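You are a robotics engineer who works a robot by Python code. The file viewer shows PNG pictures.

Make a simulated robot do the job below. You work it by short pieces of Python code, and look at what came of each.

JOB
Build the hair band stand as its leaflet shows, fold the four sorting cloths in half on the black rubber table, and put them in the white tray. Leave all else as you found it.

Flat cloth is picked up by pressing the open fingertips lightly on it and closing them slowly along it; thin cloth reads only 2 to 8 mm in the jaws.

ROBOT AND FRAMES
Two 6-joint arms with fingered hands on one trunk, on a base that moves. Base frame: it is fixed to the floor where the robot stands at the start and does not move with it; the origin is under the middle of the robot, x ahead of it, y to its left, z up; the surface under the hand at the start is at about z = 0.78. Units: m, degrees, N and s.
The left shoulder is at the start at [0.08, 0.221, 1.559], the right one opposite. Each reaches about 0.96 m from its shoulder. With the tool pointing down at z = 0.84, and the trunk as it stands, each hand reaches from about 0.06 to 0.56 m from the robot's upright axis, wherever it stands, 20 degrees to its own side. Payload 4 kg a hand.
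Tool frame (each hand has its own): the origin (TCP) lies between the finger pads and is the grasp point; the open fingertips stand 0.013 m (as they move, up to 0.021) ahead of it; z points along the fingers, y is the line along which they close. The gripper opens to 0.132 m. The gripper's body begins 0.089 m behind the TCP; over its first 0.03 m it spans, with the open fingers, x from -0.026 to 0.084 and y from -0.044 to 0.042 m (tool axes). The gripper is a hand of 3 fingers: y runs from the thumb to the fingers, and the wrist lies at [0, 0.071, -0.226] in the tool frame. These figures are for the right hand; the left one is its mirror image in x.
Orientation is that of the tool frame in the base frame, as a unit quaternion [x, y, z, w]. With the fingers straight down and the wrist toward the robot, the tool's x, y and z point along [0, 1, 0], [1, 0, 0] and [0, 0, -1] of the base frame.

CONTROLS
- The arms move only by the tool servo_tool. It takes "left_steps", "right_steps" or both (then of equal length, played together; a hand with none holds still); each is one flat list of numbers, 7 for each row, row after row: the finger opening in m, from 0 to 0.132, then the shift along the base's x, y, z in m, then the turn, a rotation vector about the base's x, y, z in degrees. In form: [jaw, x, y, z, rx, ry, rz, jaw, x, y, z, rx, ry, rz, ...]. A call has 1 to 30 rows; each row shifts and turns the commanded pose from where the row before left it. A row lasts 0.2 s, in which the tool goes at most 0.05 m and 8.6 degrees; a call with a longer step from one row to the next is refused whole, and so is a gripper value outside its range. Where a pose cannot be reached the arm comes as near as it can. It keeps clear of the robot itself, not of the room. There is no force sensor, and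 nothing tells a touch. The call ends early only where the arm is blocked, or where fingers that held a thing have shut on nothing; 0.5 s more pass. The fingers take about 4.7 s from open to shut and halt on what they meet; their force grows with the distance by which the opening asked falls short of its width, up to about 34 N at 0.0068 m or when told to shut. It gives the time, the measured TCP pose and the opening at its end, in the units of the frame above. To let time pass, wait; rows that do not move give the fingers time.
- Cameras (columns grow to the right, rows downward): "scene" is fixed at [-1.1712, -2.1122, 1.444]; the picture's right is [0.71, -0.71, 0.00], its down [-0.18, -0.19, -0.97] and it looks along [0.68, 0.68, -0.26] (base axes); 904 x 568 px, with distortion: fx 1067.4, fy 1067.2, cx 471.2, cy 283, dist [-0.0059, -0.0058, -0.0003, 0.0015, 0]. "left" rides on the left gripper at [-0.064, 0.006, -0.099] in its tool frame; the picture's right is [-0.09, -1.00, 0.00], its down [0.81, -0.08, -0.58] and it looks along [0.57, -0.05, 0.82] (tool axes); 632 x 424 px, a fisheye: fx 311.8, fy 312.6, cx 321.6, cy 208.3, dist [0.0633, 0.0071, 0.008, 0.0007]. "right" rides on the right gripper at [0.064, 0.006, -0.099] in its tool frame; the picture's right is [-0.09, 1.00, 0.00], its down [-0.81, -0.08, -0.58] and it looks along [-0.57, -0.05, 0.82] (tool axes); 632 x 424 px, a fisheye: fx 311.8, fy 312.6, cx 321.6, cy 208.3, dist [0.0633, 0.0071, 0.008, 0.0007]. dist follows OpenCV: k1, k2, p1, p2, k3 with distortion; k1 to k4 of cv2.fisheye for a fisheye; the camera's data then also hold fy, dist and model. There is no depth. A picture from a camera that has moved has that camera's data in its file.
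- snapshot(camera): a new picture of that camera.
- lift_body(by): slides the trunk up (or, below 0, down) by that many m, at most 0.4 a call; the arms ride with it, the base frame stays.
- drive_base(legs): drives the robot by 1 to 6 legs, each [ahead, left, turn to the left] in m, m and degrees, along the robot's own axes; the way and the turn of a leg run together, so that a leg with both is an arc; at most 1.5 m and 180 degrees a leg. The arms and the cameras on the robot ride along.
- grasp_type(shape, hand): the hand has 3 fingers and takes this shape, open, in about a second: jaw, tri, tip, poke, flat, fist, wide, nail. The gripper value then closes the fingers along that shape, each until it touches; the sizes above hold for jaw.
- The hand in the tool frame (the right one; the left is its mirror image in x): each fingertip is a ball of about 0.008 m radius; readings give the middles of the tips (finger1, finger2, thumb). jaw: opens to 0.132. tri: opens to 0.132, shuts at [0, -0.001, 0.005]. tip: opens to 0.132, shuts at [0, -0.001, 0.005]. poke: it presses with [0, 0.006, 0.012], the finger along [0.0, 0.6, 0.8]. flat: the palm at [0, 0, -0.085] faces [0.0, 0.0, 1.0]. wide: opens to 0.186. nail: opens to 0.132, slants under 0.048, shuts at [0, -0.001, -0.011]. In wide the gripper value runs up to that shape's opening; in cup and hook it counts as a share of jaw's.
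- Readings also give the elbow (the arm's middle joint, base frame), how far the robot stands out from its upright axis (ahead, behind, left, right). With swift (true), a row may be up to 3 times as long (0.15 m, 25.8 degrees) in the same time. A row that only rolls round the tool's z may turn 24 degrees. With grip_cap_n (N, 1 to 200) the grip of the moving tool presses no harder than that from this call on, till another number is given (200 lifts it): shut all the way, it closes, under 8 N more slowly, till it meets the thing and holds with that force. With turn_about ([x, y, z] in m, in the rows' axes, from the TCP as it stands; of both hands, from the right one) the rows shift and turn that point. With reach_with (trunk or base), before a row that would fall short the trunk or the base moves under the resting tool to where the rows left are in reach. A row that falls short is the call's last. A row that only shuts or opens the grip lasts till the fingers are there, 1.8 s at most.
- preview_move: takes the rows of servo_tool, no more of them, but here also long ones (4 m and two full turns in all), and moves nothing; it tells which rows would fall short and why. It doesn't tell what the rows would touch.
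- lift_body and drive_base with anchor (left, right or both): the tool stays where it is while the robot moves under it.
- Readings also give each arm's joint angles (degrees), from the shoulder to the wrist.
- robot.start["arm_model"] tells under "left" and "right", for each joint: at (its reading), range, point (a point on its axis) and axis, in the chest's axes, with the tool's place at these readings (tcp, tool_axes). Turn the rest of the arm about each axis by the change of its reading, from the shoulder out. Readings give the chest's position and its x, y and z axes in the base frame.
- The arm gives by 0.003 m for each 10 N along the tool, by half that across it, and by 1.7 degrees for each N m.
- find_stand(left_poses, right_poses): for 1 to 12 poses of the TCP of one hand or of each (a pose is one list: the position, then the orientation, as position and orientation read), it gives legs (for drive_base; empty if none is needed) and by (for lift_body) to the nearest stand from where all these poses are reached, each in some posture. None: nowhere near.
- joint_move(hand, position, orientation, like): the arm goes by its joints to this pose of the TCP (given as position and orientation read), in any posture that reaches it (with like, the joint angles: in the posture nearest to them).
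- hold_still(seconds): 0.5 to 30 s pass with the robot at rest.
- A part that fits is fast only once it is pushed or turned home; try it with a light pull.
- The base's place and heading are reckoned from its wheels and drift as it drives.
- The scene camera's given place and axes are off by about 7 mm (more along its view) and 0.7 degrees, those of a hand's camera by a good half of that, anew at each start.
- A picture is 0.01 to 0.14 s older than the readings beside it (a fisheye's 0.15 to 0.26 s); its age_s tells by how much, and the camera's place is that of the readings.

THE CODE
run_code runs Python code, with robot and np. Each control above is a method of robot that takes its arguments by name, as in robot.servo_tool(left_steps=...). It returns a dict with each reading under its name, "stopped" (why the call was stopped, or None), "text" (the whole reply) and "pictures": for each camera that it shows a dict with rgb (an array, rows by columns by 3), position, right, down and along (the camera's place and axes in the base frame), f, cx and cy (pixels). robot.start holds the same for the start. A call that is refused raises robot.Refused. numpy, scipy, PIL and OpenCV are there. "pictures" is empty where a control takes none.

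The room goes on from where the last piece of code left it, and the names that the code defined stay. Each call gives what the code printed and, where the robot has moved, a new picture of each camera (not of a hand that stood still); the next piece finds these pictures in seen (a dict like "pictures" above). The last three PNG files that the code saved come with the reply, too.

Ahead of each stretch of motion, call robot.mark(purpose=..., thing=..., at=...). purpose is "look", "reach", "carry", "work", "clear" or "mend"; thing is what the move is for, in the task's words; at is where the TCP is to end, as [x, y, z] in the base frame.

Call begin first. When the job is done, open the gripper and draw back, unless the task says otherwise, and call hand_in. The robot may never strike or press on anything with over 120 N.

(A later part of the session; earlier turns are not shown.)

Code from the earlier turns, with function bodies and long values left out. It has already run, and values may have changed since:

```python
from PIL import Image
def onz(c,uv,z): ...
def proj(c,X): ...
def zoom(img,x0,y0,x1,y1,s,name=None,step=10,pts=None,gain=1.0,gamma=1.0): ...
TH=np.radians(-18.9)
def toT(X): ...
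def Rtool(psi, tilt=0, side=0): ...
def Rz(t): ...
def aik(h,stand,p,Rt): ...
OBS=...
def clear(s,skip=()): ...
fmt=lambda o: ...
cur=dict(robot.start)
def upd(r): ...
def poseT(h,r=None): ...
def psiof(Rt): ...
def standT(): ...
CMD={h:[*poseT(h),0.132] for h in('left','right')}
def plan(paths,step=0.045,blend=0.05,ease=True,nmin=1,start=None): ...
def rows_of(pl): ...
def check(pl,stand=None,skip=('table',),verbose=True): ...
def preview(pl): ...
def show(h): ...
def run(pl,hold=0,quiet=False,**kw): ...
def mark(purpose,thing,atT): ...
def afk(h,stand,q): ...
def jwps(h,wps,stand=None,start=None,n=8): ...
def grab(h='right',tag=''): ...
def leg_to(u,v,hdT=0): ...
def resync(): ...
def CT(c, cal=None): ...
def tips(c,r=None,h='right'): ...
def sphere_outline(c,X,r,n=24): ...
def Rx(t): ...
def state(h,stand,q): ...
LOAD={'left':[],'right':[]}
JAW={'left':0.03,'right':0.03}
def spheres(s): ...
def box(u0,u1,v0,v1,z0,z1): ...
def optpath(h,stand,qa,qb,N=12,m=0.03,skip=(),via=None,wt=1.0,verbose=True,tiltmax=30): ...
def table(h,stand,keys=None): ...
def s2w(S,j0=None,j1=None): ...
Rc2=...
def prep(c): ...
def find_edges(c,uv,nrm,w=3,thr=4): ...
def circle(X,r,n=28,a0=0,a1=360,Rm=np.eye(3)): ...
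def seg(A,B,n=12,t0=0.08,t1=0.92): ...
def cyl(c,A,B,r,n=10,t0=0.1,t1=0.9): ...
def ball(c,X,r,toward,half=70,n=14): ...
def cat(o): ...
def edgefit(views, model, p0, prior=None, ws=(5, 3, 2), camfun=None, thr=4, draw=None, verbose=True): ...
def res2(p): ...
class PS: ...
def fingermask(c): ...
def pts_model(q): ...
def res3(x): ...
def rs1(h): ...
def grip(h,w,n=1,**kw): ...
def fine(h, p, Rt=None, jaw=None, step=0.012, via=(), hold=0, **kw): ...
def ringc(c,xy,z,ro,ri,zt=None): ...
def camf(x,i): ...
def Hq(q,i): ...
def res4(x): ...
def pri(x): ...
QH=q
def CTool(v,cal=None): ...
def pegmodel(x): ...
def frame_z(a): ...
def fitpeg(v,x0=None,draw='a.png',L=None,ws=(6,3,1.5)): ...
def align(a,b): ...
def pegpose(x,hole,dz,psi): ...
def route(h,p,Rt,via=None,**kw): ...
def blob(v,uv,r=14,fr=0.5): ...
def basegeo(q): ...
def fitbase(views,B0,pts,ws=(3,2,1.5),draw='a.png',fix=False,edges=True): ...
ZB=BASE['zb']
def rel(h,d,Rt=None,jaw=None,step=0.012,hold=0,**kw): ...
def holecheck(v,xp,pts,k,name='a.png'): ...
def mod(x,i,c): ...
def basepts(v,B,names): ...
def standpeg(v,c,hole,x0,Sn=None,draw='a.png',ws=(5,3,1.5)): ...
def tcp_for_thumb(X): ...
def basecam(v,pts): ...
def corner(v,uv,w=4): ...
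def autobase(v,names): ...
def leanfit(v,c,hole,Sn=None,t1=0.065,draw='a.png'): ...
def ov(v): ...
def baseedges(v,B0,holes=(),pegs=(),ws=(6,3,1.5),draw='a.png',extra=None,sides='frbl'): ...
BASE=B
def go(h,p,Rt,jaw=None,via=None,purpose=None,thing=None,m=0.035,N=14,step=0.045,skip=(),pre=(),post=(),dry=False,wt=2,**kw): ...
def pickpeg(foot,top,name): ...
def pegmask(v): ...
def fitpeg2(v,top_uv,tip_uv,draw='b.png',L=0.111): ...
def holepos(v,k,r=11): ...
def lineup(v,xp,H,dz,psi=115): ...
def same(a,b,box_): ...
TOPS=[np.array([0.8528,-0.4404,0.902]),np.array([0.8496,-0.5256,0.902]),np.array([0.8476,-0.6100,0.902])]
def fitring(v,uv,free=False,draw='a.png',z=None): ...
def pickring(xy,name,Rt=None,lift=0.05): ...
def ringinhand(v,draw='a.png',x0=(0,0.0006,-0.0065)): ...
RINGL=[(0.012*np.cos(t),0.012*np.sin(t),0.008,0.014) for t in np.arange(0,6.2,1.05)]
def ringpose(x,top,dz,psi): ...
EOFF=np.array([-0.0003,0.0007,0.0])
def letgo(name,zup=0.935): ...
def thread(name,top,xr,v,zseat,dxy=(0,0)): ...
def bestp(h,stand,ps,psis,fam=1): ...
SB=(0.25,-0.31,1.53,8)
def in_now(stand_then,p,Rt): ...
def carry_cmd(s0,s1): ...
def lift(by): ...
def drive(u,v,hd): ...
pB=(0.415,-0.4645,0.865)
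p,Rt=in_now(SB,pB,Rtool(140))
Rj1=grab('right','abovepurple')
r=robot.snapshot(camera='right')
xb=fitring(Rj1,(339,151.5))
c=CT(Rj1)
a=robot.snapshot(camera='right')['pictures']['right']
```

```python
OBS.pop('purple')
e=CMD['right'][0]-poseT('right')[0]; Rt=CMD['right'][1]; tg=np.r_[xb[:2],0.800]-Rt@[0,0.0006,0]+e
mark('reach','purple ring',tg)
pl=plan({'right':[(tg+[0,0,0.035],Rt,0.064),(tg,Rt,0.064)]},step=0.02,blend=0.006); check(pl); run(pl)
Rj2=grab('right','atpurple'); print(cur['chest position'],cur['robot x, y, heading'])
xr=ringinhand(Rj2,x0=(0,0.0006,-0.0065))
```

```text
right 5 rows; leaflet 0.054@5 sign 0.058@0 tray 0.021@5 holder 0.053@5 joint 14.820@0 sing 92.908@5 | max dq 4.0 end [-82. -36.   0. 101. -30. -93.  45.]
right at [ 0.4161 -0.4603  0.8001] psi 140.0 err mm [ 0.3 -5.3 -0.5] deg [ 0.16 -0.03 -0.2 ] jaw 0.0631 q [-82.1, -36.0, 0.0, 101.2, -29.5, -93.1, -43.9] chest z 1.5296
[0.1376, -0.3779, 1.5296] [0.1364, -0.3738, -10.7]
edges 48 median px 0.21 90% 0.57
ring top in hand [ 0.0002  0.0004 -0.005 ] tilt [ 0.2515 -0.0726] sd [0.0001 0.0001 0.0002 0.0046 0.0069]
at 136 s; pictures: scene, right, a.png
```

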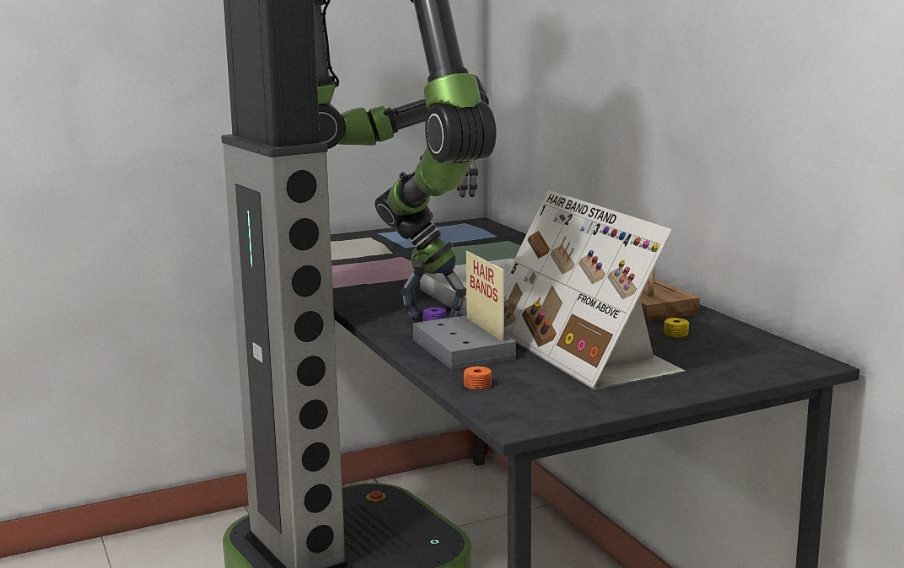

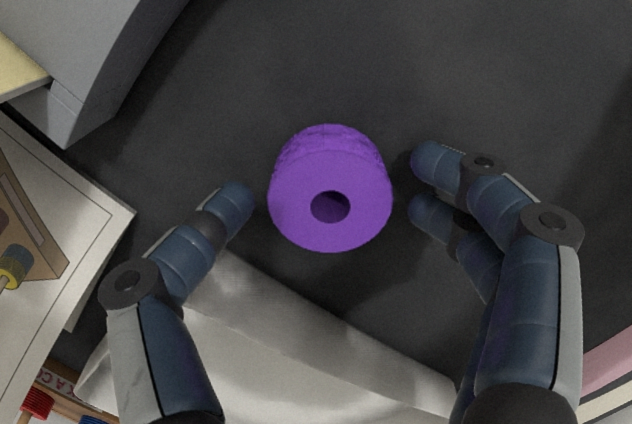

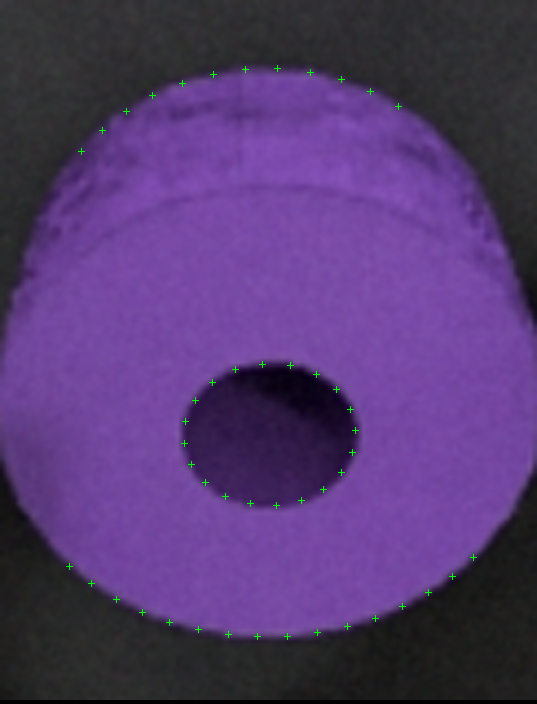

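```python
def standT():
    x,y,hd=cur['robot x, y, heading']; c=cur['chest position']; p=toT([c[0]-0.002*np.cos(np.radians(hd)),c[1]-0.002*np.sin(np.radians(hd)),0]); return (float(p[0]),float(p[1]),c[2],float(hd-np.degrees(TH)))
CMD['right'][0]=CMD['right'][0]+[0.0003,-0.0045,0]; rs1('left')
SH=np.array([0.0013,0.0033,0])
for k in OBS:
    if k!='table': OBS[k]=(OBS[k][0]+SH,)+OBS[k][1:]
OBS['leaflet']=(OBS['leaflet'][0]+[-0.003,-0.004,0],)+OBS['leaflet'][1:]
TOPS=[t+SH for t in TOPS]
grip('right',0.0,grip_cap_n=12)
mark('carry','purple ring',CMD['right'][0]+[0,0,0.045]); rel('right',[0,0.003,0.045],step=0.022)
Rj3=grab('right','purpleup'); xr=ringinhand(Rj3,x0=(0,0.0015,-0.0065))
LOAD['right']=RINGL; JAW['right']=0.04
p,Rt=ringpose(xr,TOPS[2],0.022,82)
S=route('right',p+EOFF,Rt,via=[((0.6,-0.40,0.96),Rtool(125))],m=0.035,N=22,wt=2)
print(np.array([[*s['p'],psiof(s['Rt']),np.degrees(np.arccos(min(1,-s['Rt'][2,2])))] for s in S]).round(3))
```

```text
grip 0.0394 [[0.0125, 0.0278, 0.0054], [-0.0114, 0.0288, 0.0047], [-0.0005, -0.0261, 0.0032]] None [ 0.4162 -0.4604  0.8003]
right at [ 0.4169 -0.4574  0.8457] psi 140.0 err mm [ 0.8 -0.8  0.1] deg [ 0.16 -0.03 -0.2 ] jaw 0.039 q [-81.7, -38.9, 0.0, 110.8, -30.0, -98.8, -47.6] chest z 1.5296
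edges 48 median px 0.23 90% 0.83
ring top in hand [-0.0004  0.0034 -0.0062] tilt [ 0.119 -1.412] sd [0.0001 0.0001 0.0002 0.0048 0.0069]
cost 0.023 len 0.55 jlen [92. 57.  0. 42. 17. 17. 42.] leaflet 0.035 tray 0.035 bp3 0.034 bp2 0.048 joint 8.938
[[  0.416  -0.457   0.846 140.2     0.   ]
 [  0.431  -0.449   0.858 135.834   1.067]
 [  0.446  -0.442   0.87  131.498   1.78 ]
 [  0.463  -0.436   0.88  127.308   2.271]
 [  0.482  -0.43    0.888 123.384   2.595]
 [  0.502  -0.425   0.894 119.815   2.737]
 [  0.524  -0.421   0.899 116.647   2.725]
 [  0.546  -0.418   0.905 113.877   2.609]
 [  0.57   -0.417   0.91  111.448   2.442]
 [  0.593  -0.417   0.915 109.235   2.271]
 [  0.617  -0.42    0.921 107.02    2.118]
 [  0.641  -0.425   0.927 104.875   2.013]
 [  0.665  -0.431   0.933 102.883   1.977]
 [  0.688  -0.439   0.939 101.03    2.013]
 [  0.711  -0.448   0.946  99.244   2.108]
 [  0.732  -0.459   0.952  97.409   2.222]
 [  0.752  -0.472   0.958  95.351   2.247]
 [  0.77   -0.488   0.963  93.016   2.032]
 [  0.786  -0.506   0.966  90.66    1.767]
 [  0.801  -0.526   0.969  88.426   1.524]
 [  0.815  -0.546   0.969  86.396   1.297]
 [  0.827  -0.567   0.967  84.629   1.006]
 [  0.838  -0.588   0.96   83.166   0.475]
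 [  0.848  -0.609   0.944  82.      0.708]]
at 139 s; pictures: scene, right, a.png
```

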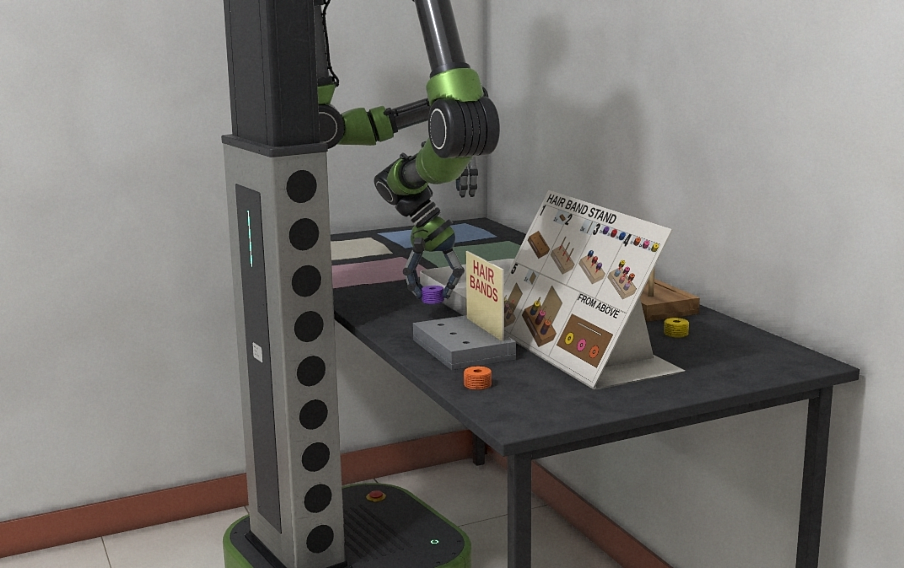

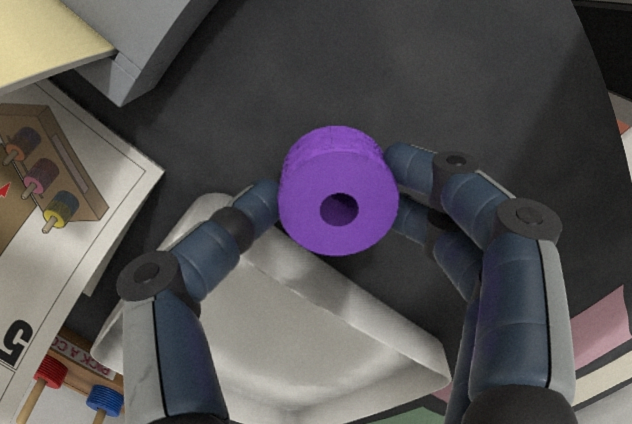

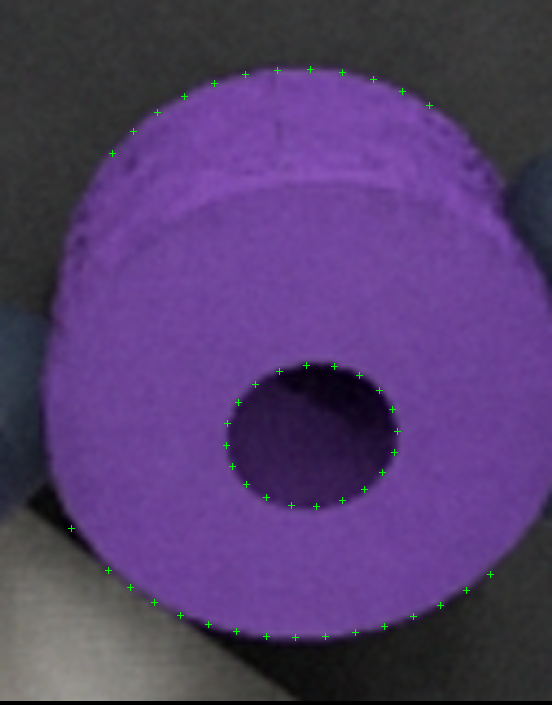

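```python
pl=plan({'right':s2w(S[1:])},blend=0.012,step=0.042); check(pl); r=robot.preview_move(right_steps=[float(x) for x in rows_of(pl['right']).ravel()]); print(r['text'][:200])
if 'every row' in r['text']:
    mark('carry','purple ring',pl['right'][0][-1]); run(pl)
    Rj4=grab('right','purpleover'); xr2=ringinhand(Rj4,x0=xr[:3]); c=CT(Rj4)
    BASE['h2']=np.array([0.8498,-0.5253])+SH[:2]; BASE['ba']=np.radians(-1.68); BASE['uf']=-0.0447; BASE['ub']=0.0852; BASE['hw']=0.1403
    zoom(Rj4,100,0,580,280,3,'b.png',gamma=0.8,pts=list(proj(c,TOPS+[np.r_[t[:2],ZB] for t in TOPS]))+list(basepts(Rj4,BASE,['fr','br','fl']).values()))
```

```text
right 15 rows; leaflet 0.034@10 wall 0.097@15 sign 0.063@0 tray 0.035@2 holder 0.068@0 bp3 0.018@15 bp2 0.048@13 bp1 0.075@11 r2 0.093@15 col 0.073@7 joint 8.959@10 sing 96.572@15 | max dq 11.0 end [ 11.  18.   0.  76. -39. -97.  88.]
every row is in reach
right fingertips at the last pose, as now bent (base frame): [[0.607, -0.821, 0.939], [0.628, -0.832, 0.939], [0.593, -0.875, 0.94]]
right at [ 0.8489 -0.61    0.943 ] psi 81.7 err mm [ 1.  -1.1 -1.3] deg [ 0.12  0.12 -0.28] jaw 0.0392 q [10.8, 18.0, 0.0, 76.1, -39.3, -96.7, -88.2] chest z 1.5296
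edges 48 median px 0.26 90% 0.73
ring top in hand [-0.0011  0.0025 -0.0061] tilt [ 0.429  -1.0202] sd [0.0001 0.0001 0.0002 0.0048 0.0071]
at 142 s; pictures: scene, right, a.png, b.png
```

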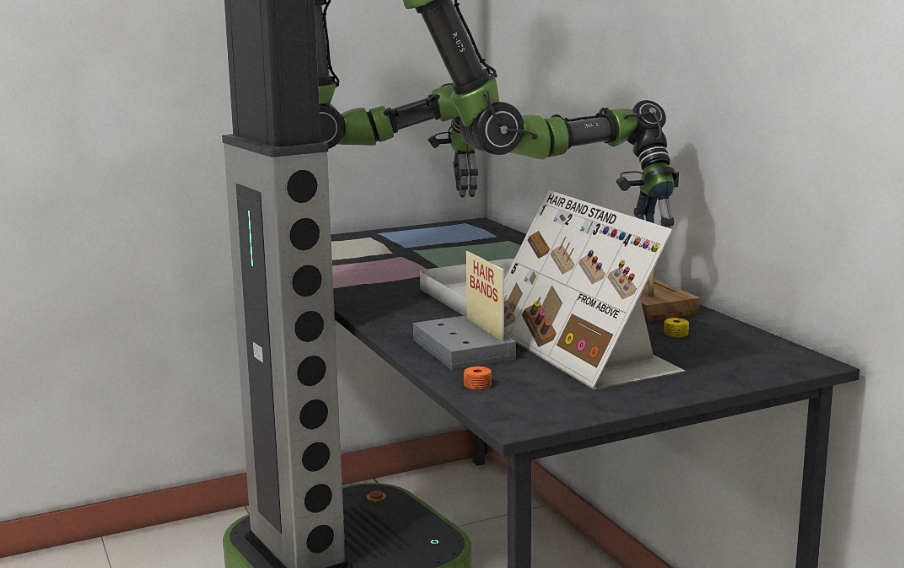

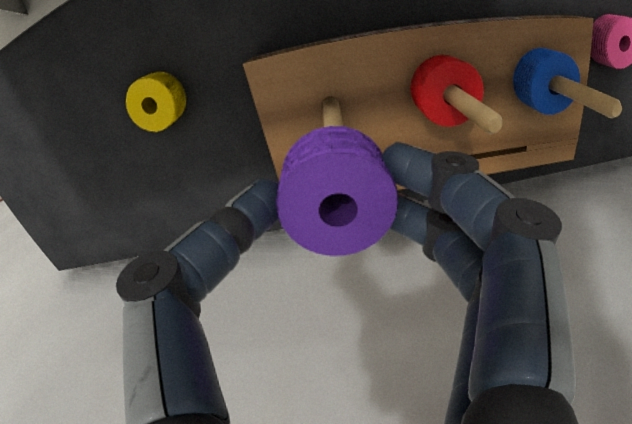

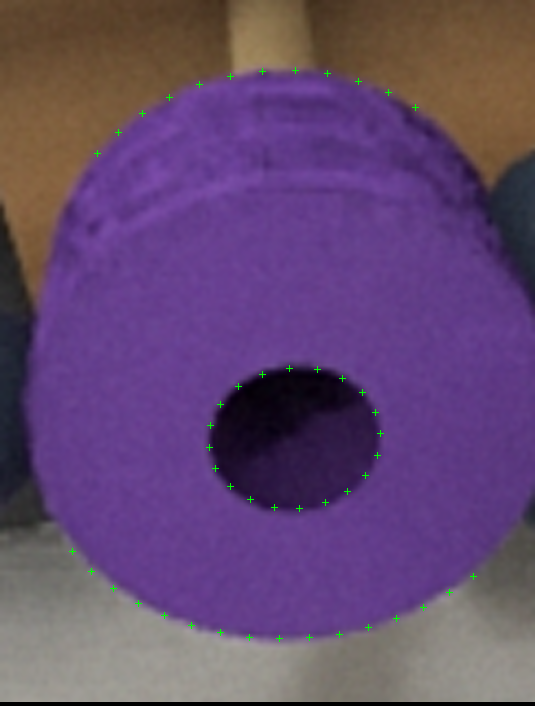

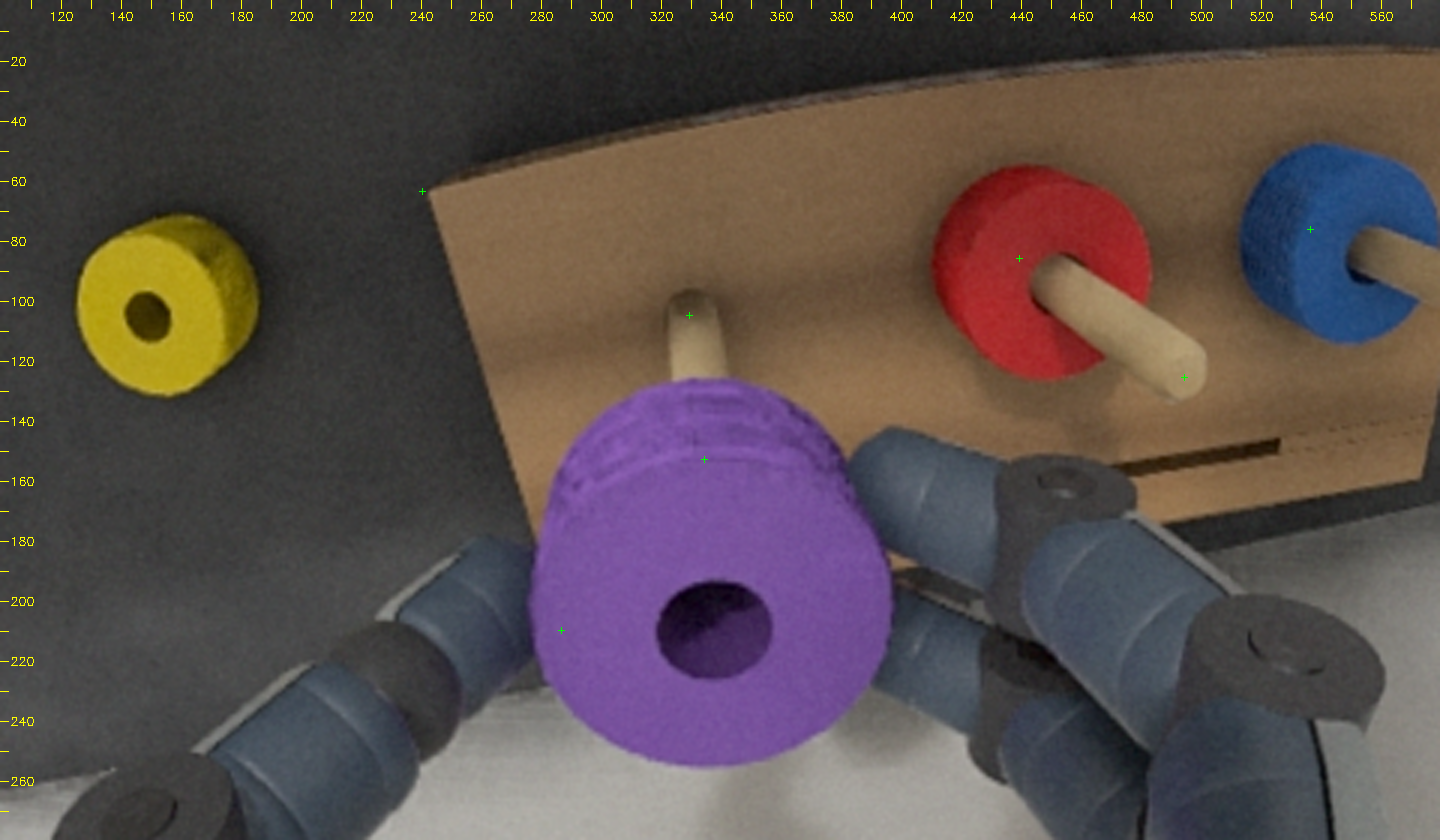

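```python
def letgo(name,zup=0.935):
    p=CMD['right'][0].copy(); mark('clear',name,[p[0],p[1],zup]); grip('right',0.049); v=grab('right',name+' open')
    pl=plan({'right':[([p[0],p[1],zup],None,0.049)]},step=0.035); run(pl); return v,grab('right',name+' done')
v3=thread('purple ring',TOPS[2],xr2,Rj4,ZB,dxy=(0,0.0007))
if v3 is not None:
    v4,v5=letgo('purple ring'); Image.fromarray(np.hstack([zoom(v,220,80,520,330,2.5,gamma=0.8) for v in (v3,v4)])).save('a.png'); Rj5=v5
```

```text
peg top - ring bottom [-0.0012  0.0019 -0.0207]
right at [ 0.8476 -0.6078  0.9139] psi 81.7 err mm [ 0.9 -0.8 -0.7] deg [ 0.01  0.11 -0.28] jaw 0.0392 q [10.6, 18.1, 0.0, 71.0, -39.1, -93.0, -84.9] chest z 1.5296
ring shift [0 0] 0.993449 deflection [-0.0001  0.0003  0.0006]
right 7 rows; leaflet 0.040@7 wall 0.098@0 base -0.001@7 bp3 -0.011@1 bp2 0.013@5 bp1 0.098@5 r1 0.087@7 r2 0.012@7 joint 22.154@0 reach 0.044@7 sing 80.978@7 | max dq 4.0 end [ 10.  22.   0.  52. -39. -81.  75.]
right at [ 0.8469 -0.608   0.8376] psi 81.7 err mm [ 0.2 -0.9 -0.1] deg [ 0.01  0.11 -0.28] jaw 0.0394 q [10.6, 21.9, 0.0, 52.2, -39.6, -81.3, -75.4] chest z 1.5296
seat deflection [-0.0008  0.0002  0.0012]
grip 0.0472 [[0.0122, 0.0321, 0.0053], [-0.0114, 0.032, 0.005], [-0.0006, -0.0325, 0.0044]] None [ 0.8469 -0.608   0.8379]
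right at [ 0.8463 -0.6082  0.9342] psi 81.7 err mm [-0.3 -1.1 -0.8] deg [ 0.01  0.11 -0.28] jaw 0.0478 q [10.6, 17.5, 0.0, 75.2, -39.3, -95.7, -87.2] chest z 1.5296
at 148 s; pictures: scene, right, a.png
```

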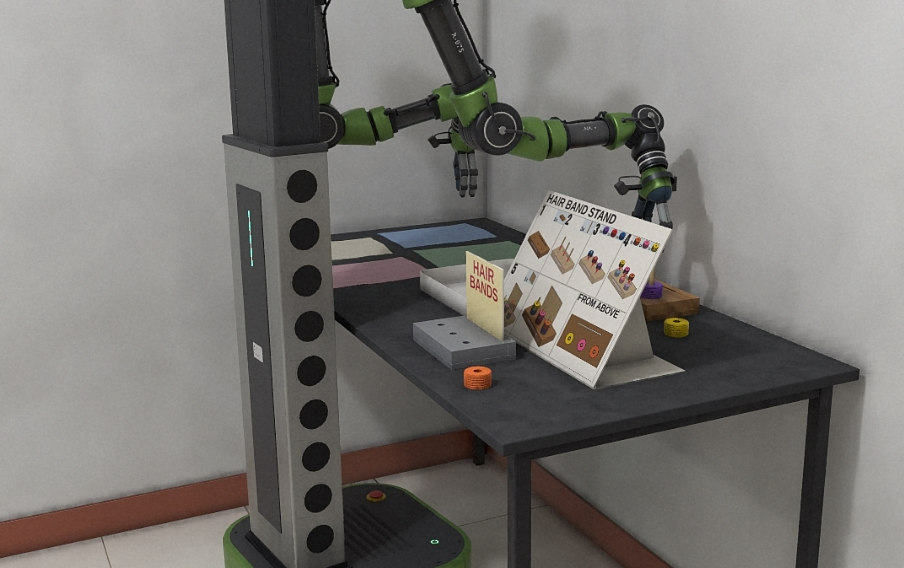

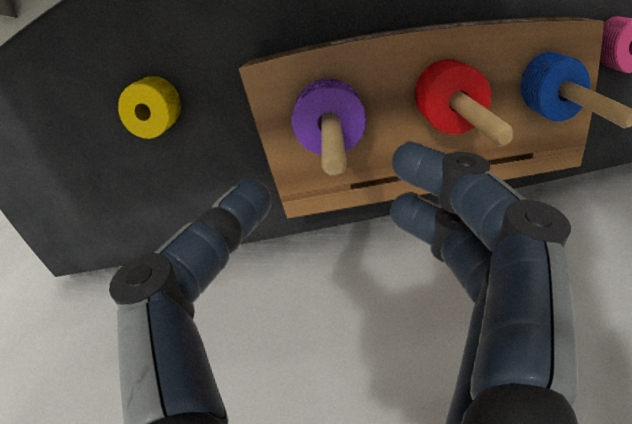

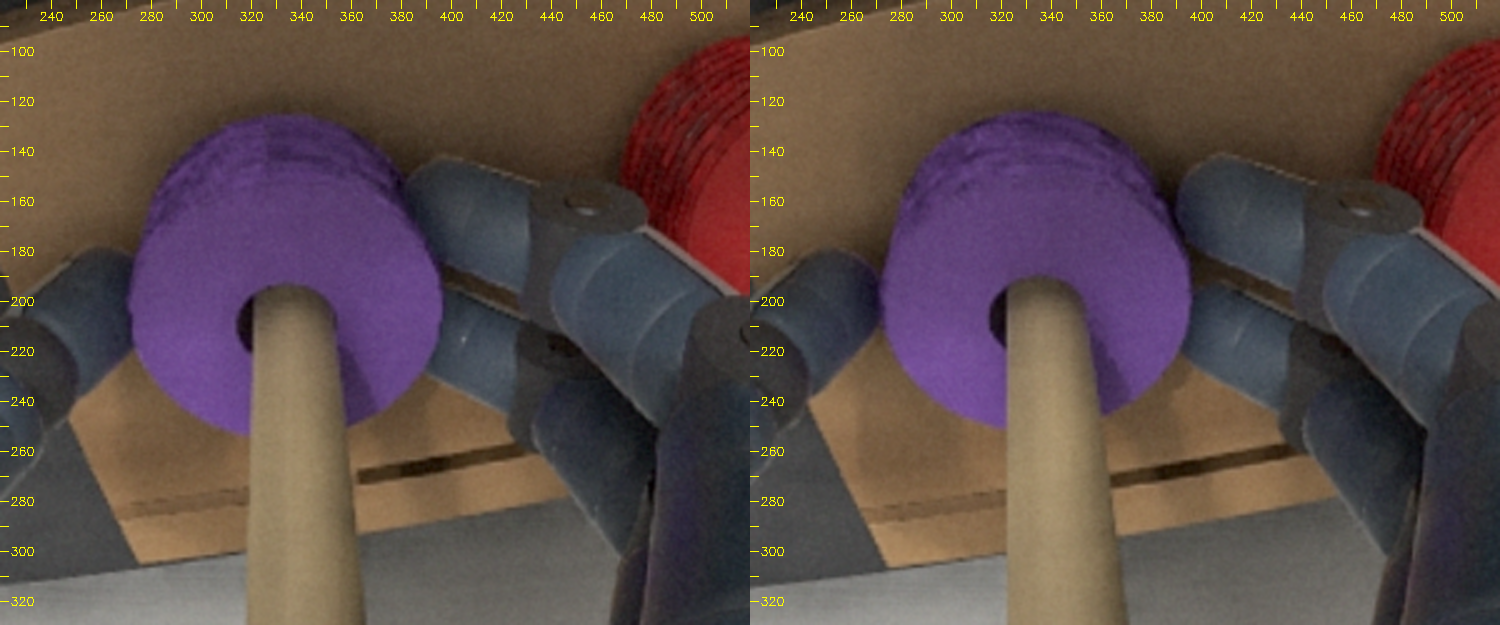

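```python
c=CT(Rj5); print('tops',onz(c,[(333.5,166.5),(505,136)],0.902),TOPS)
xy=fitring(Rj5,(142.5,112))
OBS['r3']=box(0.825,0.872,-0.63,-0.583,0.8,0.843); LOAD['right']=[]; JAW['right']=0.06
for psi in (60,70,80,90):
    s_=aik('right',standT(),(xy[0],xy[1],0.80),Rtool(psi))
    if s_: print(psi,np.round(s_['q']),round(s_['d'],4),{k:round(x,3) for k,x in clear(s_,('table',)).items() if x<0.05})
go('right',(xy[0],xy[1],0.85),Rtool(80),0.062,purpose='reach',thing='yellow ring',N=10,m=0.03,step=0.035)
Rk1=grab('right','aboveyellow'); Sn=grab('scene')
sp=spheres(aik('right',standT(),*poseT('right')))[7:17]; zoom(Sn,480,90,740,340,4,'b.png',pts=proj(CT(Sn),sp[:,:3]))
pl=plan({'right':[((xy[0],xy[1],0.80),)]},step=0.018); preview(pl)
```

```text
tops [[ 0.8492 -0.6064  0.902 ]
 [ 0.8507 -0.5191  0.902 ]] [array([ 0.8541, -0.4371,  0.902 ]), array([ 0.8509, -0.5223,  0.902 ]), array([ 0.8489, -0.6067,  0.902 ])]
edges 36 median px 0.07 90% 0.25
ring [ 0.8096 -0.7516  0.806   0.7796  0.0232  0.0073]
60 [ 28.  35.   0.  23. -41. -71.  61.] 0.7176 {'base': np.float64(0.026)}
70 [ 27.  29.   0.  33. -43. -69.  71.] 0.7089 {'leaflet': np.float64(0.039), 'base': np.float64(0.024)}
80 [ 28.  25.   0.  39. -44. -65.  80.] 0.7002 {'leaflet': np.float64(0.027), 'base': np.float64(0.024)}
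90 [ 28.  22.   0.  45. -44. -60.  89.] 0.6919 {'leaflet': np.float64(0.015), 'base': np.float64(0.025)}
cost 0.005 len 0.19 jlen [17.  2.  0. 18.  3. 23.  6.] leaflet 0.044 base 0.048 bp3 0.030 joint 18.733
right 8 rows; leaflet 0.037@8 lsup 0.083@8 wall 0.094@2 base 0.047@8 bp3 0.029@3 bp2 0.039@0 r2 0.082@0 r3 0.060@6 joint 18.906@2 reach 0.057@8 sing 74.106@8 | max dq 5.0 end [ 28.  20.   0.  57. -41. -74.  89.]
right at [ 0.8097 -0.7529  0.8493] psi 79.6 err mm [ 0.1 -1.3 -0.7] deg [ 0.23  0.02 -0.42] jaw 0.0608 q [27.8, 19.7, 0.0, 57.5, -41.0, -74.3, -88.7] chest z 1.5296
every row is in reach
right fingertips at the last pose, as now bent (base frame): [[0.53, -0.935, 0.794], [0.552, -0.946, 0.794], [0.503, -1.009, 0.795]]
at 150 s; pictures: scene, right, a.png, b.png
```

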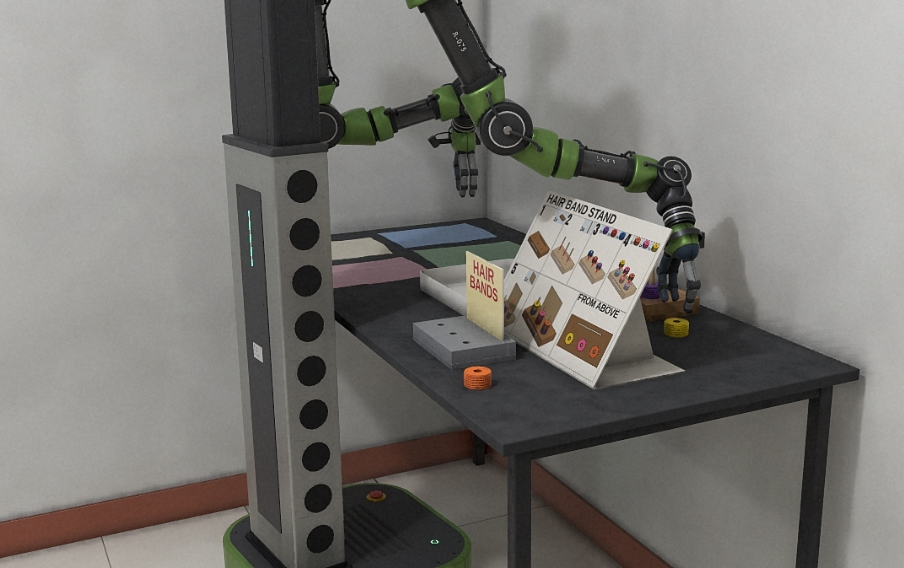

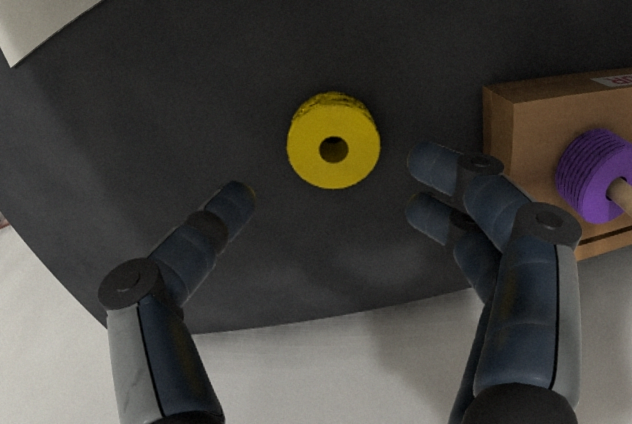

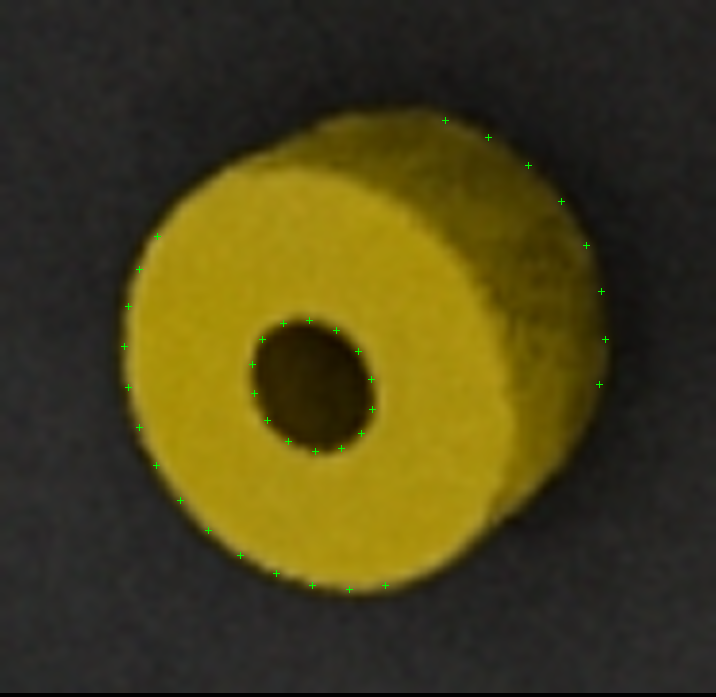

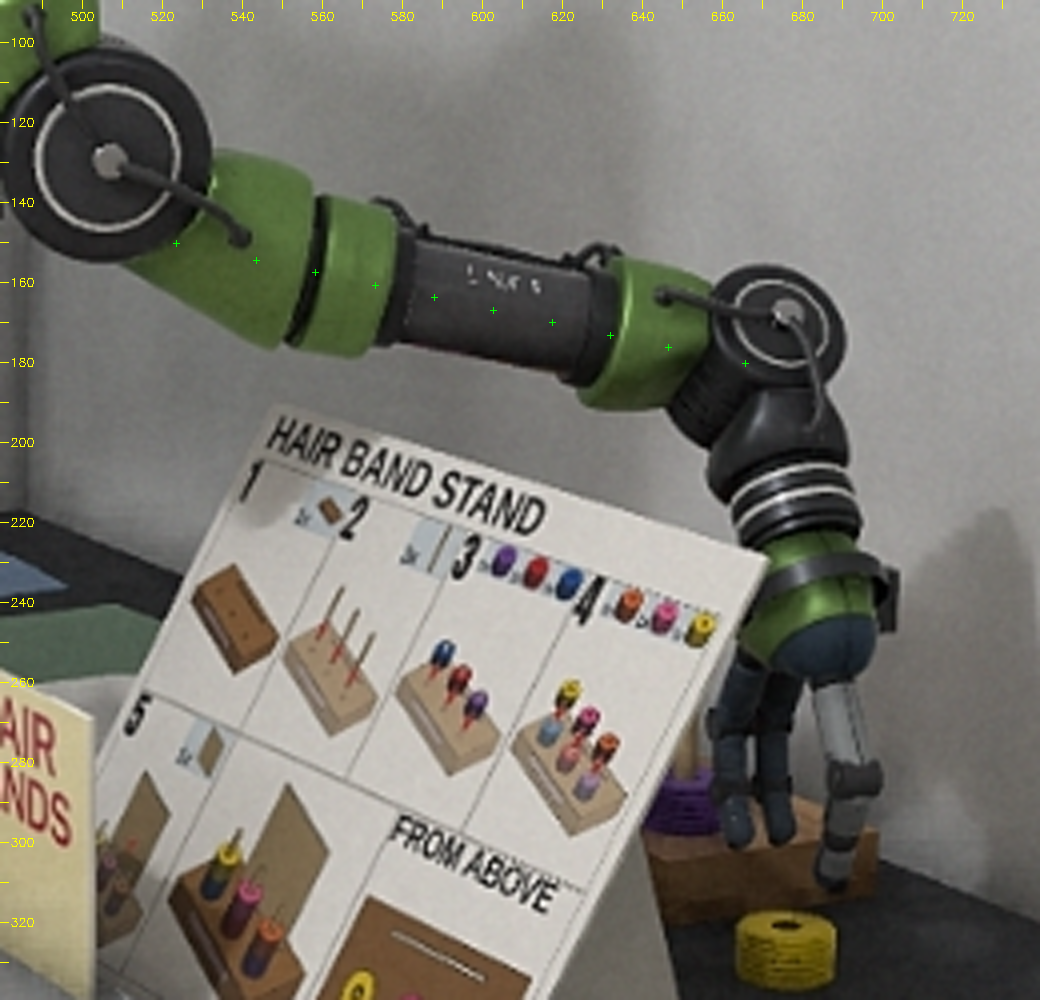

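```python
xb=fitring(Rk1,(333.5,149.5))
tg=pickring(xb,'yellow ring',Rtool(77))
mark('carry','yellow ring',tg+[0,0,0.05]); rel('right',[0.002,0,0.05],step=0.022)
Rk2=grab('right','yellowup'); xr=ringinhand(Rk2,x0=(-0.0005,0.002,-0.0068))
c=CT(Rj4); print('tops from the side',onz(c,[(494,125),(616,111)],0.902))
if 0.035<cur['right_gripper_width']<0.045:
    LOAD['right']=RINGL; JAW['right']=0.04
    p,Rt=ringpose(xr,TOPS[0],0.024,108)
    go('right',p+EOFF,Rt,via=[((0.81,-0.72,0.96),Rtool(85))],purpose='carry',thing='yellow ring',N=18,m=0.03)
    Rk3=grab('right','yellowover'); xr2=ringinhand(Rk3,x0=xr[:3]); c=CT(Rk3)
    zoom(Rk3,0,0,480,280,3,'b.png',gamma=0.8,pts=list(proj(c,TOPS+[np.r_[t[:2],0.8425] for t in TOPS]))+list(basepts(Rk3,BASE,['fr','br','fl']).values()))
```

```text
edges 36 median px 0.20 90% 0.62
ring [ 0.8089 -0.7505  0.806   0.7806  0.0231  0.0073]
right 3 rows; leaflet 0.029@3 lsup 0.066@3 base 0.023@3 bp3 0.071@2 r3 0.050@3 joint 36.857@3 reach 0.021@3 sing 66.886@3 | max dq 7.0 end [ 27.  26.   0.  39. -44. -67.  77.]
right at [ 0.8085 -0.7513  0.8   ] psi 77.0 err mm [-0.2 -1.5 -0.7] deg [ 0.23  0.01 -0.01] jaw 0.0574 q [27.6, 25.4, 0.0, 39.5, -43.8, -66.9, -77.8] chest z 1.5296
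grip 0.0395 [[0.0116, 0.0275, 0.0051], [-0.012, 0.0276, 0.0051], [-0.0005, -0.0268, 0.0031]] None [ 0.8084 -0.7514  0.8001]
right at [ 0.8106 -0.7508  0.8502] psi 77.0 err mm [-0.1 -1.  -0.5] deg [ 0.11  0.01 -0.01] jaw 0.0392 q [27.5, 20.2, 0.0, 56.8, -41.0, -76.0, -86.3] chest z 1.5296
edges 45 median px 0.19 90% 0.57
ring top in hand [-0.001  0.002 -0.006] tilt [ 0.3133 -1.184 ] sd [0.0001 0.0001 0.0002 0.0048 0.0075]
tops from the side [[ 0.8506 -0.5225  0.902 ]
 [ 0.8538 -0.4367  0.902 ]]
cost 0.010 len 0.36 jlen [37.  3.  0. 26.  2. 24.  9.] leaflet 0.045 bp3 0.030 bp2 0.037 bp1 0.029 joint 18.457
right 10 rows; leaflet 0.040@0 lsup 0.085@0 wall 0.094@5 base 0.052@0 bp3 0.030@4 bp2 0.038@8 bp1 0.021@10 r1 0.081@10 r2 0.093@10 r3 0.063@2 joint 18.487@7 reach 0.054@0 sing 76.064@0 | max dq 6.0 end [ -9.  17.   0.  77. -39. -93.  93.]
right at [ 0.8536 -0.4389  0.946 ] psi 107.9 err mm [ 0.1 -0.6 -0.5] deg [-0.07 -0.21 -0.13] jaw 0.0391 q [-9.2, 16.9, 0.0, 78.0, -39.6, -93.1, -93.3] chest z 1.5296
edges 46 median px 0.25 90% 0.74
ring top in hand [-0.0007  0.0024 -0.0058] tilt [ 0.6034 -1.1117] sd [0.0001 0.0001 0.0002 0.0049 0.0069]
at 157 s; pictures: scene, right, a.png, b.png
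```

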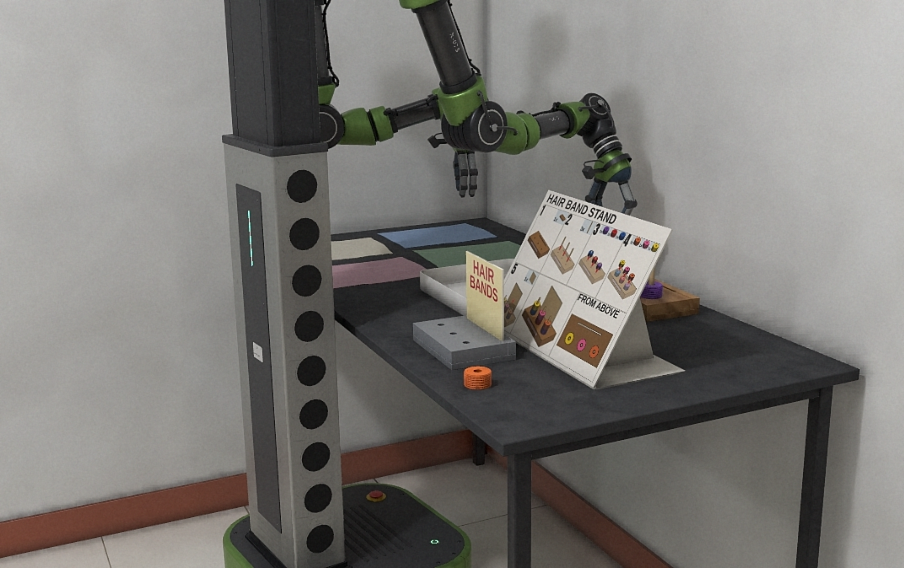

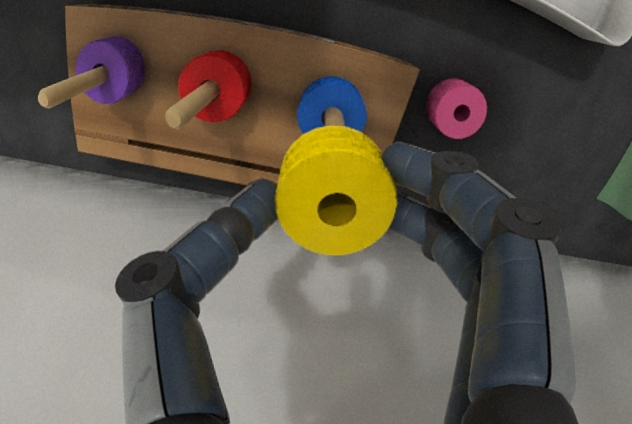

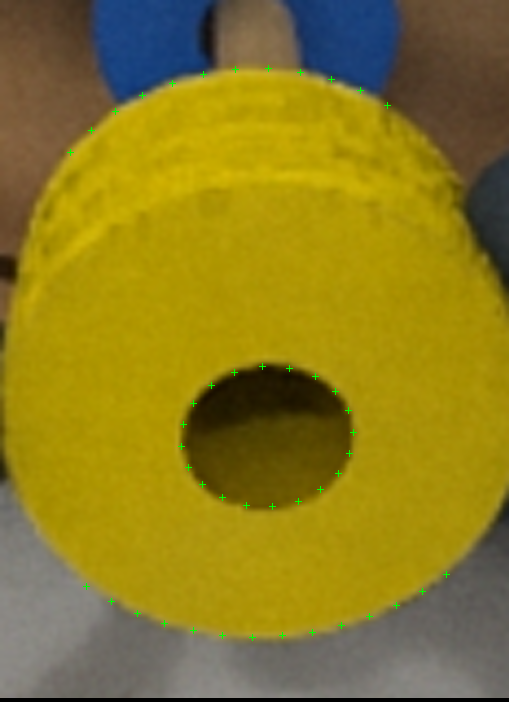

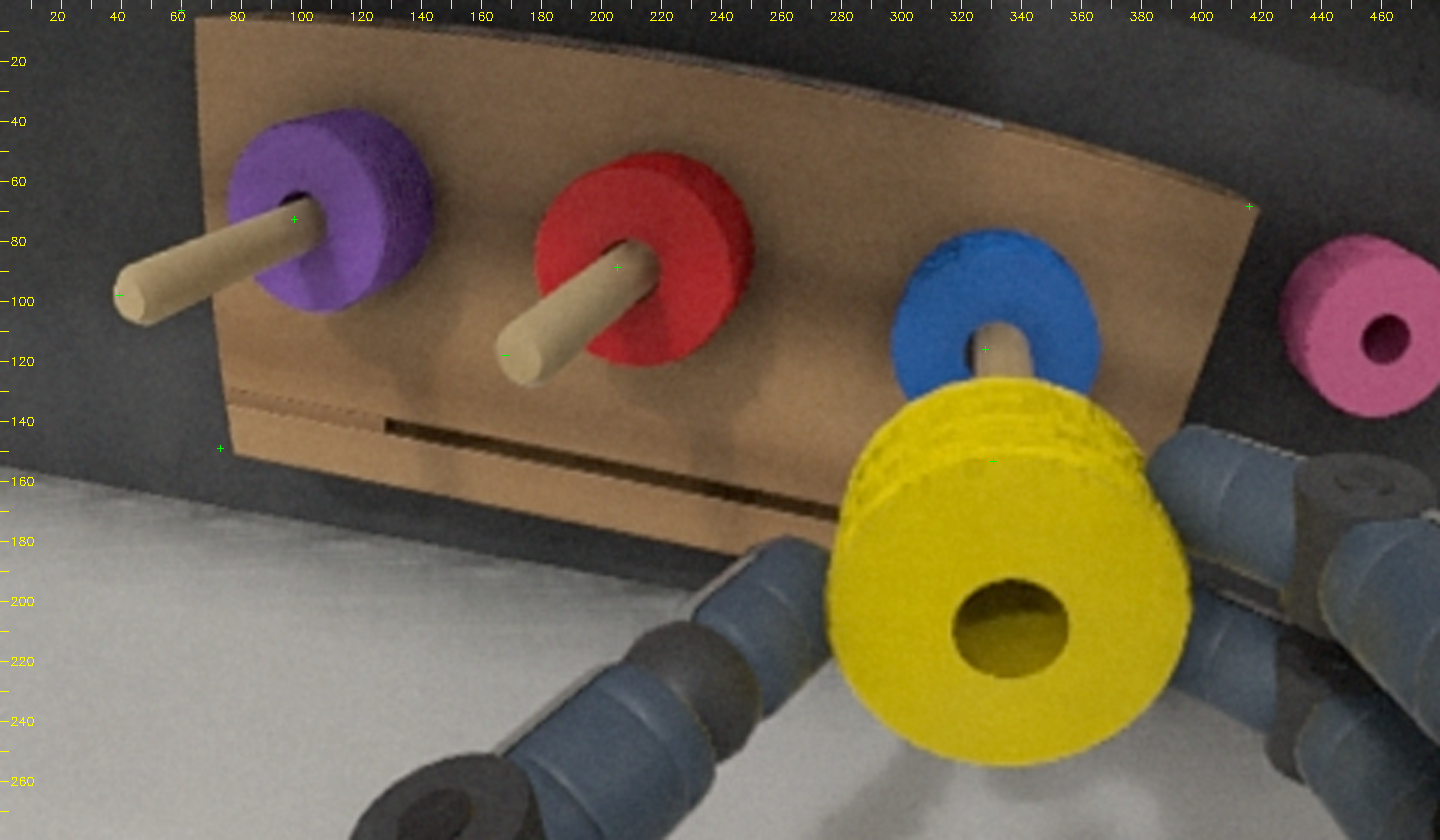

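```python
c=CT(Rk3); F,Hs=basegeo(BASE)
obs_=[onz(c,[(64.5,5)],ZB)[0]-F(BASE['uf'],-BASE['hw']),onz(c,[(77.3,151)],ZB)[0]-F(BASE['ub'],-BASE['hw']),onz(c,[(419.5,69)],ZB)[0]-F(BASE['uf'],BASE['hw']),onz(c,[(43,99)],0.902)[0]-TOPS[2],onz(c,[(172.5,119)],0.902)[0]-TOPS[1],onz(c,[(333,116.3)],0.8425)[0]-[*TOPS[0][:2],0.8425]]
print(np.round(np.array(obs_)*1000,1)); dxy=np.mean(obs_[2:3]+obs_[4:],0)[:2]; print(dxy, cur['chest position'],cur['robot x, y, heading'])
ZS2=ZB+0.0263
v3=thread('yellow ring',TOPS[0],xr2,Rk3,ZS2,dxy=dxy)
if v3 is not None:
    v4,v5=letgo('yellow ring'); Image.fromarray(np.hstack([zoom(v,220,80,520,330,2.5,gamma=0.8) for v in (v3,v4)])).save('a.png'); Rk5=v5
```

```text
[[ 1.6  4.4 -0.1]
 [ 1.3  4.9 -0.1]
 [-0.3  2.6 -0.1]
 [ 0.4  2.8  0. ]
 [ 0.2  2.5  0. ]
 [-0.5  3.3  0. ]]
[-0.0002  0.0028] [0.1395, -0.3775, 1.5296] [0.1364, -0.3739, -10.7]
peg top - ring bottom [ 0.0004  0.0024 -0.0233]
right at [ 0.854  -0.4368  0.9136] psi 107.9 err mm [ 0.2 -1.  -0.6] deg [ 0.04 -0.18 -0.13] jaw 0.0391 q [-9.3, 17.5, 0.0, 71.8, -39.4, -88.8, -89.6] chest z 1.5296
ring shift [0 0] 0.99744946 deflection [ 0.     -0.0004 -0.0001]
right 5 rows; leaflet 0.077@5 tray 0.090@5 base 0.024@5 bp2 0.020@5 bp1 -0.012@5 r1 -0.002@5 r2 0.029@5 joint 26.103@0 reach 0.062@5 sing 81.496@5 | max dq 3.0 end [ -9.  20.   0.  60. -40. -81.  83.]
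right at [ 0.8537 -0.4368  0.8631] psi 107.9 err mm [-0.2 -1.  -0.5] deg [ 0.04 -0.18 -0.13] jaw 0.0406 q [-9.4, 19.4, 0.0, 60.3, -40.0, -81.5, -83.5] chest z 1.5296
seat deflection [-0.0003 -0.0004  0.    ]
grip 0.0482 [[0.0125, 0.0321, 0.0053], [-0.0126, 0.0317, 0.0051], [0.0007, -0.033, 0.0036]] None [ 0.8536 -0.4367  0.863 ]
right at [ 0.8531 -0.4372  0.9345] psi 107.9 err mm [-0.8 -1.4 -0.5] deg [ 0.04 -0.18 -0.13] jaw 0.0486 q [-9.3, 17.0, 0.0, 75.9, -39.4, -91.7, -92.0] chest z 1.5296
at 163 s; pictures: scene, right, a.png
```

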